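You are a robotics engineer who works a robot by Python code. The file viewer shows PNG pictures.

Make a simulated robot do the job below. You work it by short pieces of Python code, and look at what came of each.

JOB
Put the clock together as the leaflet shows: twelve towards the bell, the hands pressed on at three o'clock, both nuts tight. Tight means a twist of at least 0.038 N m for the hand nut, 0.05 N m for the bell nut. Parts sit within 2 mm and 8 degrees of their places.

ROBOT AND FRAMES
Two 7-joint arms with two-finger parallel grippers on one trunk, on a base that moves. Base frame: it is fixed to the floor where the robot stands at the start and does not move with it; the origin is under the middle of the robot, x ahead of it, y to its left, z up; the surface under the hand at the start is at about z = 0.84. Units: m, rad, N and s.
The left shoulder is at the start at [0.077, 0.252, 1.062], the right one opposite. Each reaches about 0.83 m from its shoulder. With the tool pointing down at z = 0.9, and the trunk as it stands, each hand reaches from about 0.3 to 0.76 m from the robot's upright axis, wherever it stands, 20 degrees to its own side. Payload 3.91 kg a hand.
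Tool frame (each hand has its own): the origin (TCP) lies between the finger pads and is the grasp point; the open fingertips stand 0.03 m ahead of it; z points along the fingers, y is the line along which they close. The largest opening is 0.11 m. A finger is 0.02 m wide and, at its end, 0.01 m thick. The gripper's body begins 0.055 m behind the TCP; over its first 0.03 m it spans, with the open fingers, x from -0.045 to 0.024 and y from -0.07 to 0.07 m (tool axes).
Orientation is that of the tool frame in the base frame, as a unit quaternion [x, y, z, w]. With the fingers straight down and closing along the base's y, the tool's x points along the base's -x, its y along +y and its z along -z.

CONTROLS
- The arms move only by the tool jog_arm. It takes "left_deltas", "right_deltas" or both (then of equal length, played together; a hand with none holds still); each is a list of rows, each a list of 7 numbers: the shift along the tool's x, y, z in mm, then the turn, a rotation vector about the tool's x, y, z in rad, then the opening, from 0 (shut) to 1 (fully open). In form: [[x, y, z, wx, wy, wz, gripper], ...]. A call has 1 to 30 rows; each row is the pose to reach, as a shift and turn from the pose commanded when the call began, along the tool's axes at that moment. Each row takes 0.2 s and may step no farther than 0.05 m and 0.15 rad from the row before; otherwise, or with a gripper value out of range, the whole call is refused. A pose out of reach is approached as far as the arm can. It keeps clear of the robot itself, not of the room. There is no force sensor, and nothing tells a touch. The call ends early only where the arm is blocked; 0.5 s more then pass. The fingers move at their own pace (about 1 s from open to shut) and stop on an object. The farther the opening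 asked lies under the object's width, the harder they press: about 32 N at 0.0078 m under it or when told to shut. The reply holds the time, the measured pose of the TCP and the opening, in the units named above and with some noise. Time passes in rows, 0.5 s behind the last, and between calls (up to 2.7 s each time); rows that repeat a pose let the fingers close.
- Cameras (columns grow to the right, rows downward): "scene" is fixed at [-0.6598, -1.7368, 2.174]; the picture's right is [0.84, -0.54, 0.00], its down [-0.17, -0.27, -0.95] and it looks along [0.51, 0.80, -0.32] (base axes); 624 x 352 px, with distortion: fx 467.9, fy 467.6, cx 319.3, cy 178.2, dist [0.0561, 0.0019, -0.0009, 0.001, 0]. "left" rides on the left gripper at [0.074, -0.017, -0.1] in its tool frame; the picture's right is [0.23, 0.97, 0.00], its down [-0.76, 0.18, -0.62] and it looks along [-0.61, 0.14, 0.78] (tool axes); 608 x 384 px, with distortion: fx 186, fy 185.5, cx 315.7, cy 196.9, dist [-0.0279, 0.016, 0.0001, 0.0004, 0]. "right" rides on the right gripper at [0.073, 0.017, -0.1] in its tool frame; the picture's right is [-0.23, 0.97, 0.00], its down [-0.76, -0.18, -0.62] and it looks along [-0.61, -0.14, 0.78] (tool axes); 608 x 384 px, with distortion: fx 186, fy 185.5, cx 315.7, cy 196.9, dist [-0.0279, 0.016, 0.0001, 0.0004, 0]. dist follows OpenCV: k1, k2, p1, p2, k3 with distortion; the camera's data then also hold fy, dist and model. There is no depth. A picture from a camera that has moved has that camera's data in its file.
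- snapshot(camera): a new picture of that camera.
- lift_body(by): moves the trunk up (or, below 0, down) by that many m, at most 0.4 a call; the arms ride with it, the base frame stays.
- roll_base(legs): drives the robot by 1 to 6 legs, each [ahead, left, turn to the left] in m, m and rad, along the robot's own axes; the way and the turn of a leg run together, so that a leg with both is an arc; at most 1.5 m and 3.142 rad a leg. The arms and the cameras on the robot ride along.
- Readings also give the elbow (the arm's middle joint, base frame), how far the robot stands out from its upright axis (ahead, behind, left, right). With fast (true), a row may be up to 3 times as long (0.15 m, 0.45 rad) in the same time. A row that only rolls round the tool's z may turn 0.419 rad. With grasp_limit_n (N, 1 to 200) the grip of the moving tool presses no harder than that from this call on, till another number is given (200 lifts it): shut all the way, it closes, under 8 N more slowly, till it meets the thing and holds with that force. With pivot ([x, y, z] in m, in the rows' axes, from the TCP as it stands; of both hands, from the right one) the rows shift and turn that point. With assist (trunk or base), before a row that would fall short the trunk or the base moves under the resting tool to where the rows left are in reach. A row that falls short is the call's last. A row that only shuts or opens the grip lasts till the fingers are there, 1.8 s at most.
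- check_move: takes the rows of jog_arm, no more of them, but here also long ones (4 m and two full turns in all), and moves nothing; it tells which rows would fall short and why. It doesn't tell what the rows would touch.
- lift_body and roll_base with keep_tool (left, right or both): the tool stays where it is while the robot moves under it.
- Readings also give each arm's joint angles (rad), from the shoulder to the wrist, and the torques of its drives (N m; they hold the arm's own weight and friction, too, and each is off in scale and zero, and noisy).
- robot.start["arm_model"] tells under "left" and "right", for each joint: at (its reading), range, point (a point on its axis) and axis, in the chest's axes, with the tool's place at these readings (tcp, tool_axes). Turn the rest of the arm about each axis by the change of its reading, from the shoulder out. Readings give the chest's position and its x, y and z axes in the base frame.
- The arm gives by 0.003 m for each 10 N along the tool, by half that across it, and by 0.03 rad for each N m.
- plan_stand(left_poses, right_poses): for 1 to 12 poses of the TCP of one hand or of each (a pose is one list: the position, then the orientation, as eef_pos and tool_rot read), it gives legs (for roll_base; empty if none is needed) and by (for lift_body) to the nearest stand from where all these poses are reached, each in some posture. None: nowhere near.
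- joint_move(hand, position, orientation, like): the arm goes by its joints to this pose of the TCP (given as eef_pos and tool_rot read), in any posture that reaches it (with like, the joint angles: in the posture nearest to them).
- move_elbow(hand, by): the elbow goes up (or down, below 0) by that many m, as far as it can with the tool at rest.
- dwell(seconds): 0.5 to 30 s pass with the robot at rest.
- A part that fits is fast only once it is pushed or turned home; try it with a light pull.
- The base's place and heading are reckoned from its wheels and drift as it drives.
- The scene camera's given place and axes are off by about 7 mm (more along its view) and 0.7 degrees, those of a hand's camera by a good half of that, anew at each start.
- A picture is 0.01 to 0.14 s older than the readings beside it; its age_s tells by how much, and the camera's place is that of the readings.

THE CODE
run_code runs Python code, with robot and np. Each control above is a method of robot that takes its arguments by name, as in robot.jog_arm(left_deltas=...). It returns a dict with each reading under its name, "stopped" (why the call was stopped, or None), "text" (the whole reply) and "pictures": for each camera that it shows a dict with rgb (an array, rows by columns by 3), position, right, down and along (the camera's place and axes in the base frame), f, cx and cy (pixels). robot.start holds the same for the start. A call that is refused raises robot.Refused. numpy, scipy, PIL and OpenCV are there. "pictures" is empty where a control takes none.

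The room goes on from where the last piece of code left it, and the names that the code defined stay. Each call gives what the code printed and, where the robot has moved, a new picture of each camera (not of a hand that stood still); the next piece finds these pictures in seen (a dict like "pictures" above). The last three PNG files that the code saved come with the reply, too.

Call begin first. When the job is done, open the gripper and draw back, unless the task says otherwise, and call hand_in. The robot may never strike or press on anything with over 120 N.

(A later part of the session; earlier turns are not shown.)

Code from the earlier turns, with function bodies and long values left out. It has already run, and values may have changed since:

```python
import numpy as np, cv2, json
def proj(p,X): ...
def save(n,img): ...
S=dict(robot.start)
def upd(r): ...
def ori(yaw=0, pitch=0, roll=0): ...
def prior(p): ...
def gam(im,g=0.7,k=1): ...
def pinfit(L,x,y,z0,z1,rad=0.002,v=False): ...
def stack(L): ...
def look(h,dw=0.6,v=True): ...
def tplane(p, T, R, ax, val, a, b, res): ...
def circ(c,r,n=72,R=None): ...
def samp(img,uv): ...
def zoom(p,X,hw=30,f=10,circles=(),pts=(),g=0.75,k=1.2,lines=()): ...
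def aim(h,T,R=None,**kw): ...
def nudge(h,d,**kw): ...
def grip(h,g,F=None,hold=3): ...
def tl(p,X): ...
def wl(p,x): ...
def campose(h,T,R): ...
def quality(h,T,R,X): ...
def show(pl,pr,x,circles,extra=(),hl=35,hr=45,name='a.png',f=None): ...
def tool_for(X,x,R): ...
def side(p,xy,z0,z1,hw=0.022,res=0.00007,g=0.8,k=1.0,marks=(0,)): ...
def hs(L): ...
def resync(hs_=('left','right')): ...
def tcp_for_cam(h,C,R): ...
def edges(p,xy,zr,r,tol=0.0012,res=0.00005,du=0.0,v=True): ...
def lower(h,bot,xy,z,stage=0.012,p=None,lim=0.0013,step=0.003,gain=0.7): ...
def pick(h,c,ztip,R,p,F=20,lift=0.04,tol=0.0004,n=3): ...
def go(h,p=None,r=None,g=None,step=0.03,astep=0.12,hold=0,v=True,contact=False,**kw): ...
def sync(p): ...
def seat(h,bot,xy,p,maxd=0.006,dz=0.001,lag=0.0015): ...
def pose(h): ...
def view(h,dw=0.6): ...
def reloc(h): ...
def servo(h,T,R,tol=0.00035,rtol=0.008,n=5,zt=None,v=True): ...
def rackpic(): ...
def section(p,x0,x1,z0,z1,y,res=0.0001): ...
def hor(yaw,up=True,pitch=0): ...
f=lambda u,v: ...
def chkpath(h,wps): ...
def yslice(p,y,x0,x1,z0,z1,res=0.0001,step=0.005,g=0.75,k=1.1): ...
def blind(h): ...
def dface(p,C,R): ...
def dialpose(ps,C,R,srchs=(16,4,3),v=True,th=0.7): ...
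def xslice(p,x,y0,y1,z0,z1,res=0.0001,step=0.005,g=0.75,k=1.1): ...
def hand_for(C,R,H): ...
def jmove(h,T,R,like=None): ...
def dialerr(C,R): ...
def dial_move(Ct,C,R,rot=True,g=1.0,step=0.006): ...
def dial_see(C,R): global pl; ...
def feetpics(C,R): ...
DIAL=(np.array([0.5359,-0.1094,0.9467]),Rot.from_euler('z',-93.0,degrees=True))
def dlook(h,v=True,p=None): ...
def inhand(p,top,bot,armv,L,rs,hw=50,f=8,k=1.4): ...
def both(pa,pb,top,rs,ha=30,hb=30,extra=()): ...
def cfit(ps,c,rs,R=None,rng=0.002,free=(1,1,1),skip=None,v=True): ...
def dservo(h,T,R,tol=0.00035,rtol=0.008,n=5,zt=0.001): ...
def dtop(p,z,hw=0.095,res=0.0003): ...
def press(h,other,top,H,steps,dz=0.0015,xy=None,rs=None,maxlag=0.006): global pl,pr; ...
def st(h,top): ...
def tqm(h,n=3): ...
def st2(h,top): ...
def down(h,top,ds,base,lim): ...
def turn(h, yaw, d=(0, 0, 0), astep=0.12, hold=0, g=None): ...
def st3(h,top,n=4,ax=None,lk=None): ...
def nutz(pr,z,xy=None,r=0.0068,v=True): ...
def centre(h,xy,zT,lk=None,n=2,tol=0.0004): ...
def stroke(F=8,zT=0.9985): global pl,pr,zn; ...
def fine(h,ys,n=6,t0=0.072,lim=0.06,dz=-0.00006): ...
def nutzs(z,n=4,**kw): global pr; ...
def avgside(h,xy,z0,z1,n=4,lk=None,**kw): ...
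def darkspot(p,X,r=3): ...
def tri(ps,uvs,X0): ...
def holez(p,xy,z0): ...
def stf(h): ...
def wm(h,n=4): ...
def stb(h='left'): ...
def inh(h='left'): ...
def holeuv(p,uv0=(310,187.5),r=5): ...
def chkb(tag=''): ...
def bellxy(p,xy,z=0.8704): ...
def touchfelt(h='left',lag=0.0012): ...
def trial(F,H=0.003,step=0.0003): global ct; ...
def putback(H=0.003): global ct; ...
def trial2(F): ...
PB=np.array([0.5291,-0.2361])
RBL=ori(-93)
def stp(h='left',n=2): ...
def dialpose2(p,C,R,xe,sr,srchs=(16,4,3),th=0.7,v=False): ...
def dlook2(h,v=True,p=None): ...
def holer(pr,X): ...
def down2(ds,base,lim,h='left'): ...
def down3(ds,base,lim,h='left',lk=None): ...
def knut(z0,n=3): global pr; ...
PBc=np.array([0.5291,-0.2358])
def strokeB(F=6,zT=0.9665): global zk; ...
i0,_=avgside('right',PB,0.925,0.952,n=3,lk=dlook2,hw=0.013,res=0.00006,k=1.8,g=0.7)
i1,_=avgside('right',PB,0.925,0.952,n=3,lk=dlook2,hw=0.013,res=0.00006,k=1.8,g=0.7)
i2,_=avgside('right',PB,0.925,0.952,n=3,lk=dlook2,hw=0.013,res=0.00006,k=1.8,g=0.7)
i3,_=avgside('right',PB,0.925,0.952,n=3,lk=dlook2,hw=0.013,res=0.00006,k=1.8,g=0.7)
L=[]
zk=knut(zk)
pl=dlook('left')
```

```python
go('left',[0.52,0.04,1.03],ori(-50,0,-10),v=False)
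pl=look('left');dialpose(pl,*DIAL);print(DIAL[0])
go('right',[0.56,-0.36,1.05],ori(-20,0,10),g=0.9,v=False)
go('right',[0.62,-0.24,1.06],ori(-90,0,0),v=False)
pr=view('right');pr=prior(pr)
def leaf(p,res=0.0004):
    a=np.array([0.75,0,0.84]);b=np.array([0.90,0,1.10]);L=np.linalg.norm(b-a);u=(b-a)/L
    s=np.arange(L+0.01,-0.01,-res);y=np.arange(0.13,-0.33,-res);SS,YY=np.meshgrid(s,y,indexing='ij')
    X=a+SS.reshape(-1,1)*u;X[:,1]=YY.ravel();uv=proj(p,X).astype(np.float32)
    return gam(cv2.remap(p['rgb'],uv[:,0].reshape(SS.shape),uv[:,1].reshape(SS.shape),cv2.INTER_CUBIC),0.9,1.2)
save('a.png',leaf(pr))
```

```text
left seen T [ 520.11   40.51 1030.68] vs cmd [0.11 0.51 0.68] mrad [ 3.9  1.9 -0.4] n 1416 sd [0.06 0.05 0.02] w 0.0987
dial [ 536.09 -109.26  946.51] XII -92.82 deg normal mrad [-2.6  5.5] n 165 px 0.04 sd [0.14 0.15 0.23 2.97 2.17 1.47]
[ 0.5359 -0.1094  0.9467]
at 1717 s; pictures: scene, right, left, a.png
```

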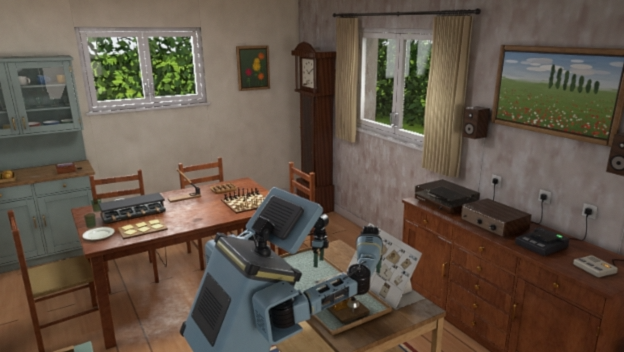

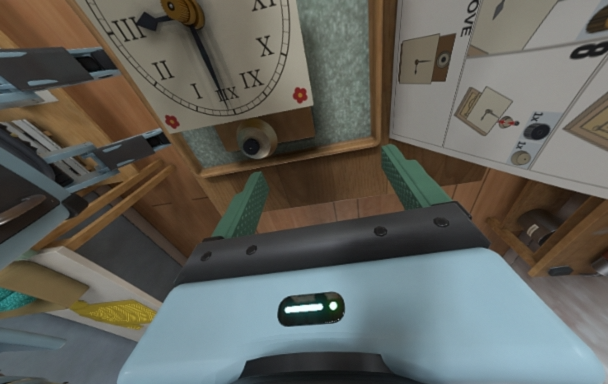

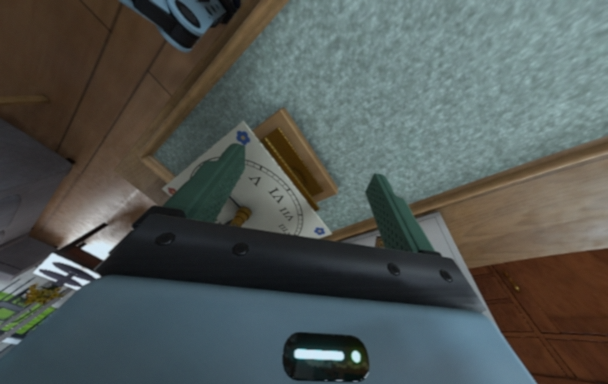

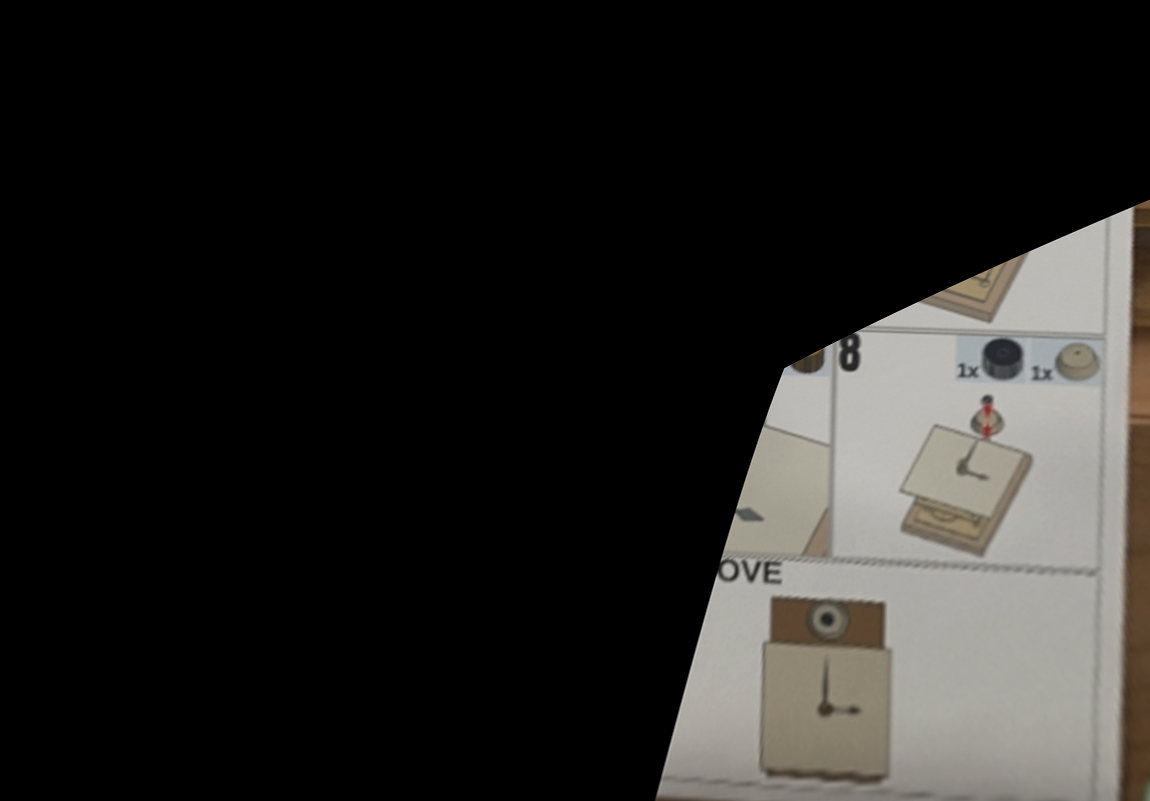

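```python
go('right',[0.55,-0.36,1.09],ori(-20),g=1,v=False)
go('right',[0.45,-0.44,1.10],ori(0),g=1,v=False)
go('left',[0.47,0.14,1.10],ori(0),g=1,v=False)
upd(robot.dwell(seconds=3))
pl=view('left');pr=view('right')
print(pose('left')[0],pose('right')[0],S['left_gripper_width'],S['right_gripper_width'])
save('a.png',hs([zoom(prior(pr),[0.533,-0.16,0.94],90,4,k=1.1,g=0.9),zoom(prior(pl),[0.535,-0.12,0.94],90,4,k=1.4,g=0.9)]))
```

```text
[0.4709 0.1399 1.1004] [ 0.4506 -0.4375  1.1002] 0.1096 0.1098
at 1728 s; pictures: scene, right, left, a.png
```

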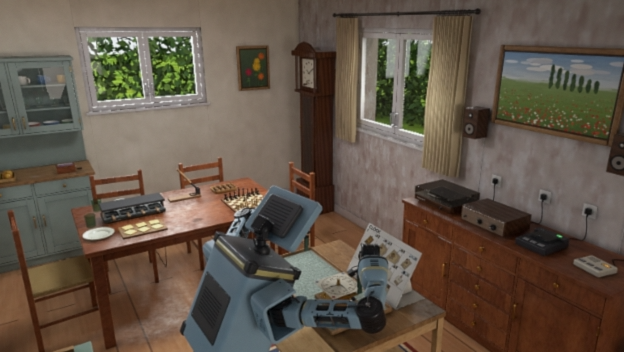

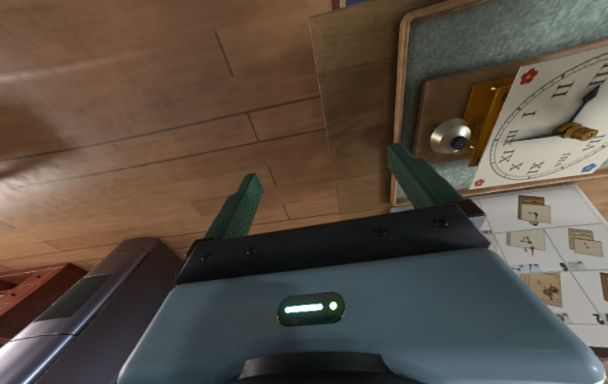

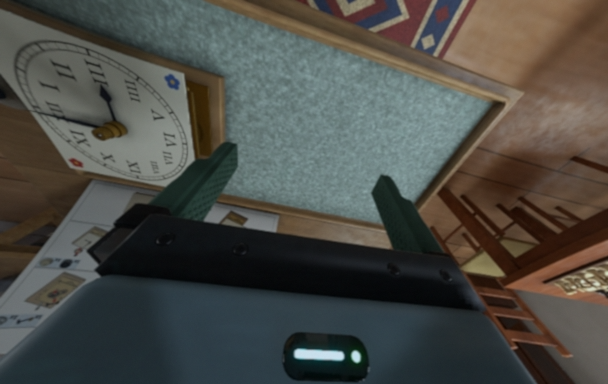

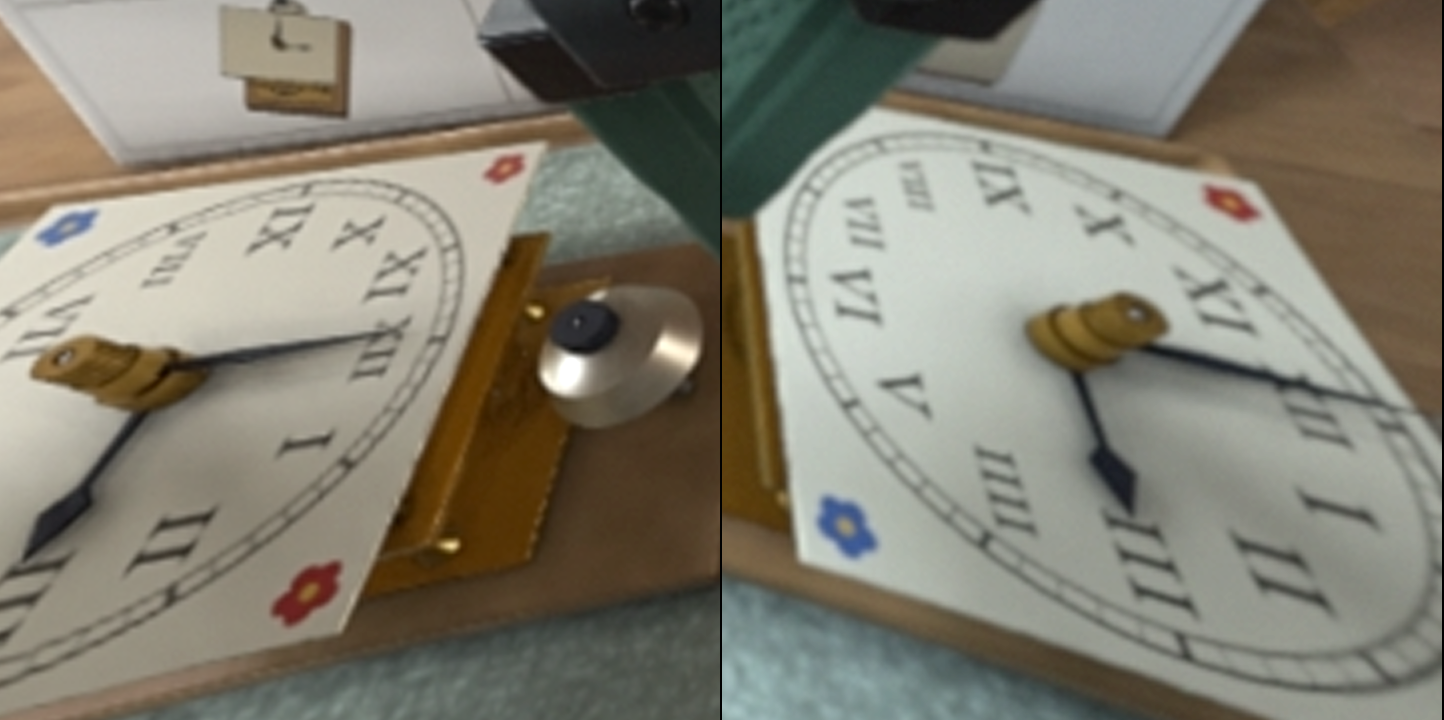

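Request:
hand_in()

```text
Handed in.
```

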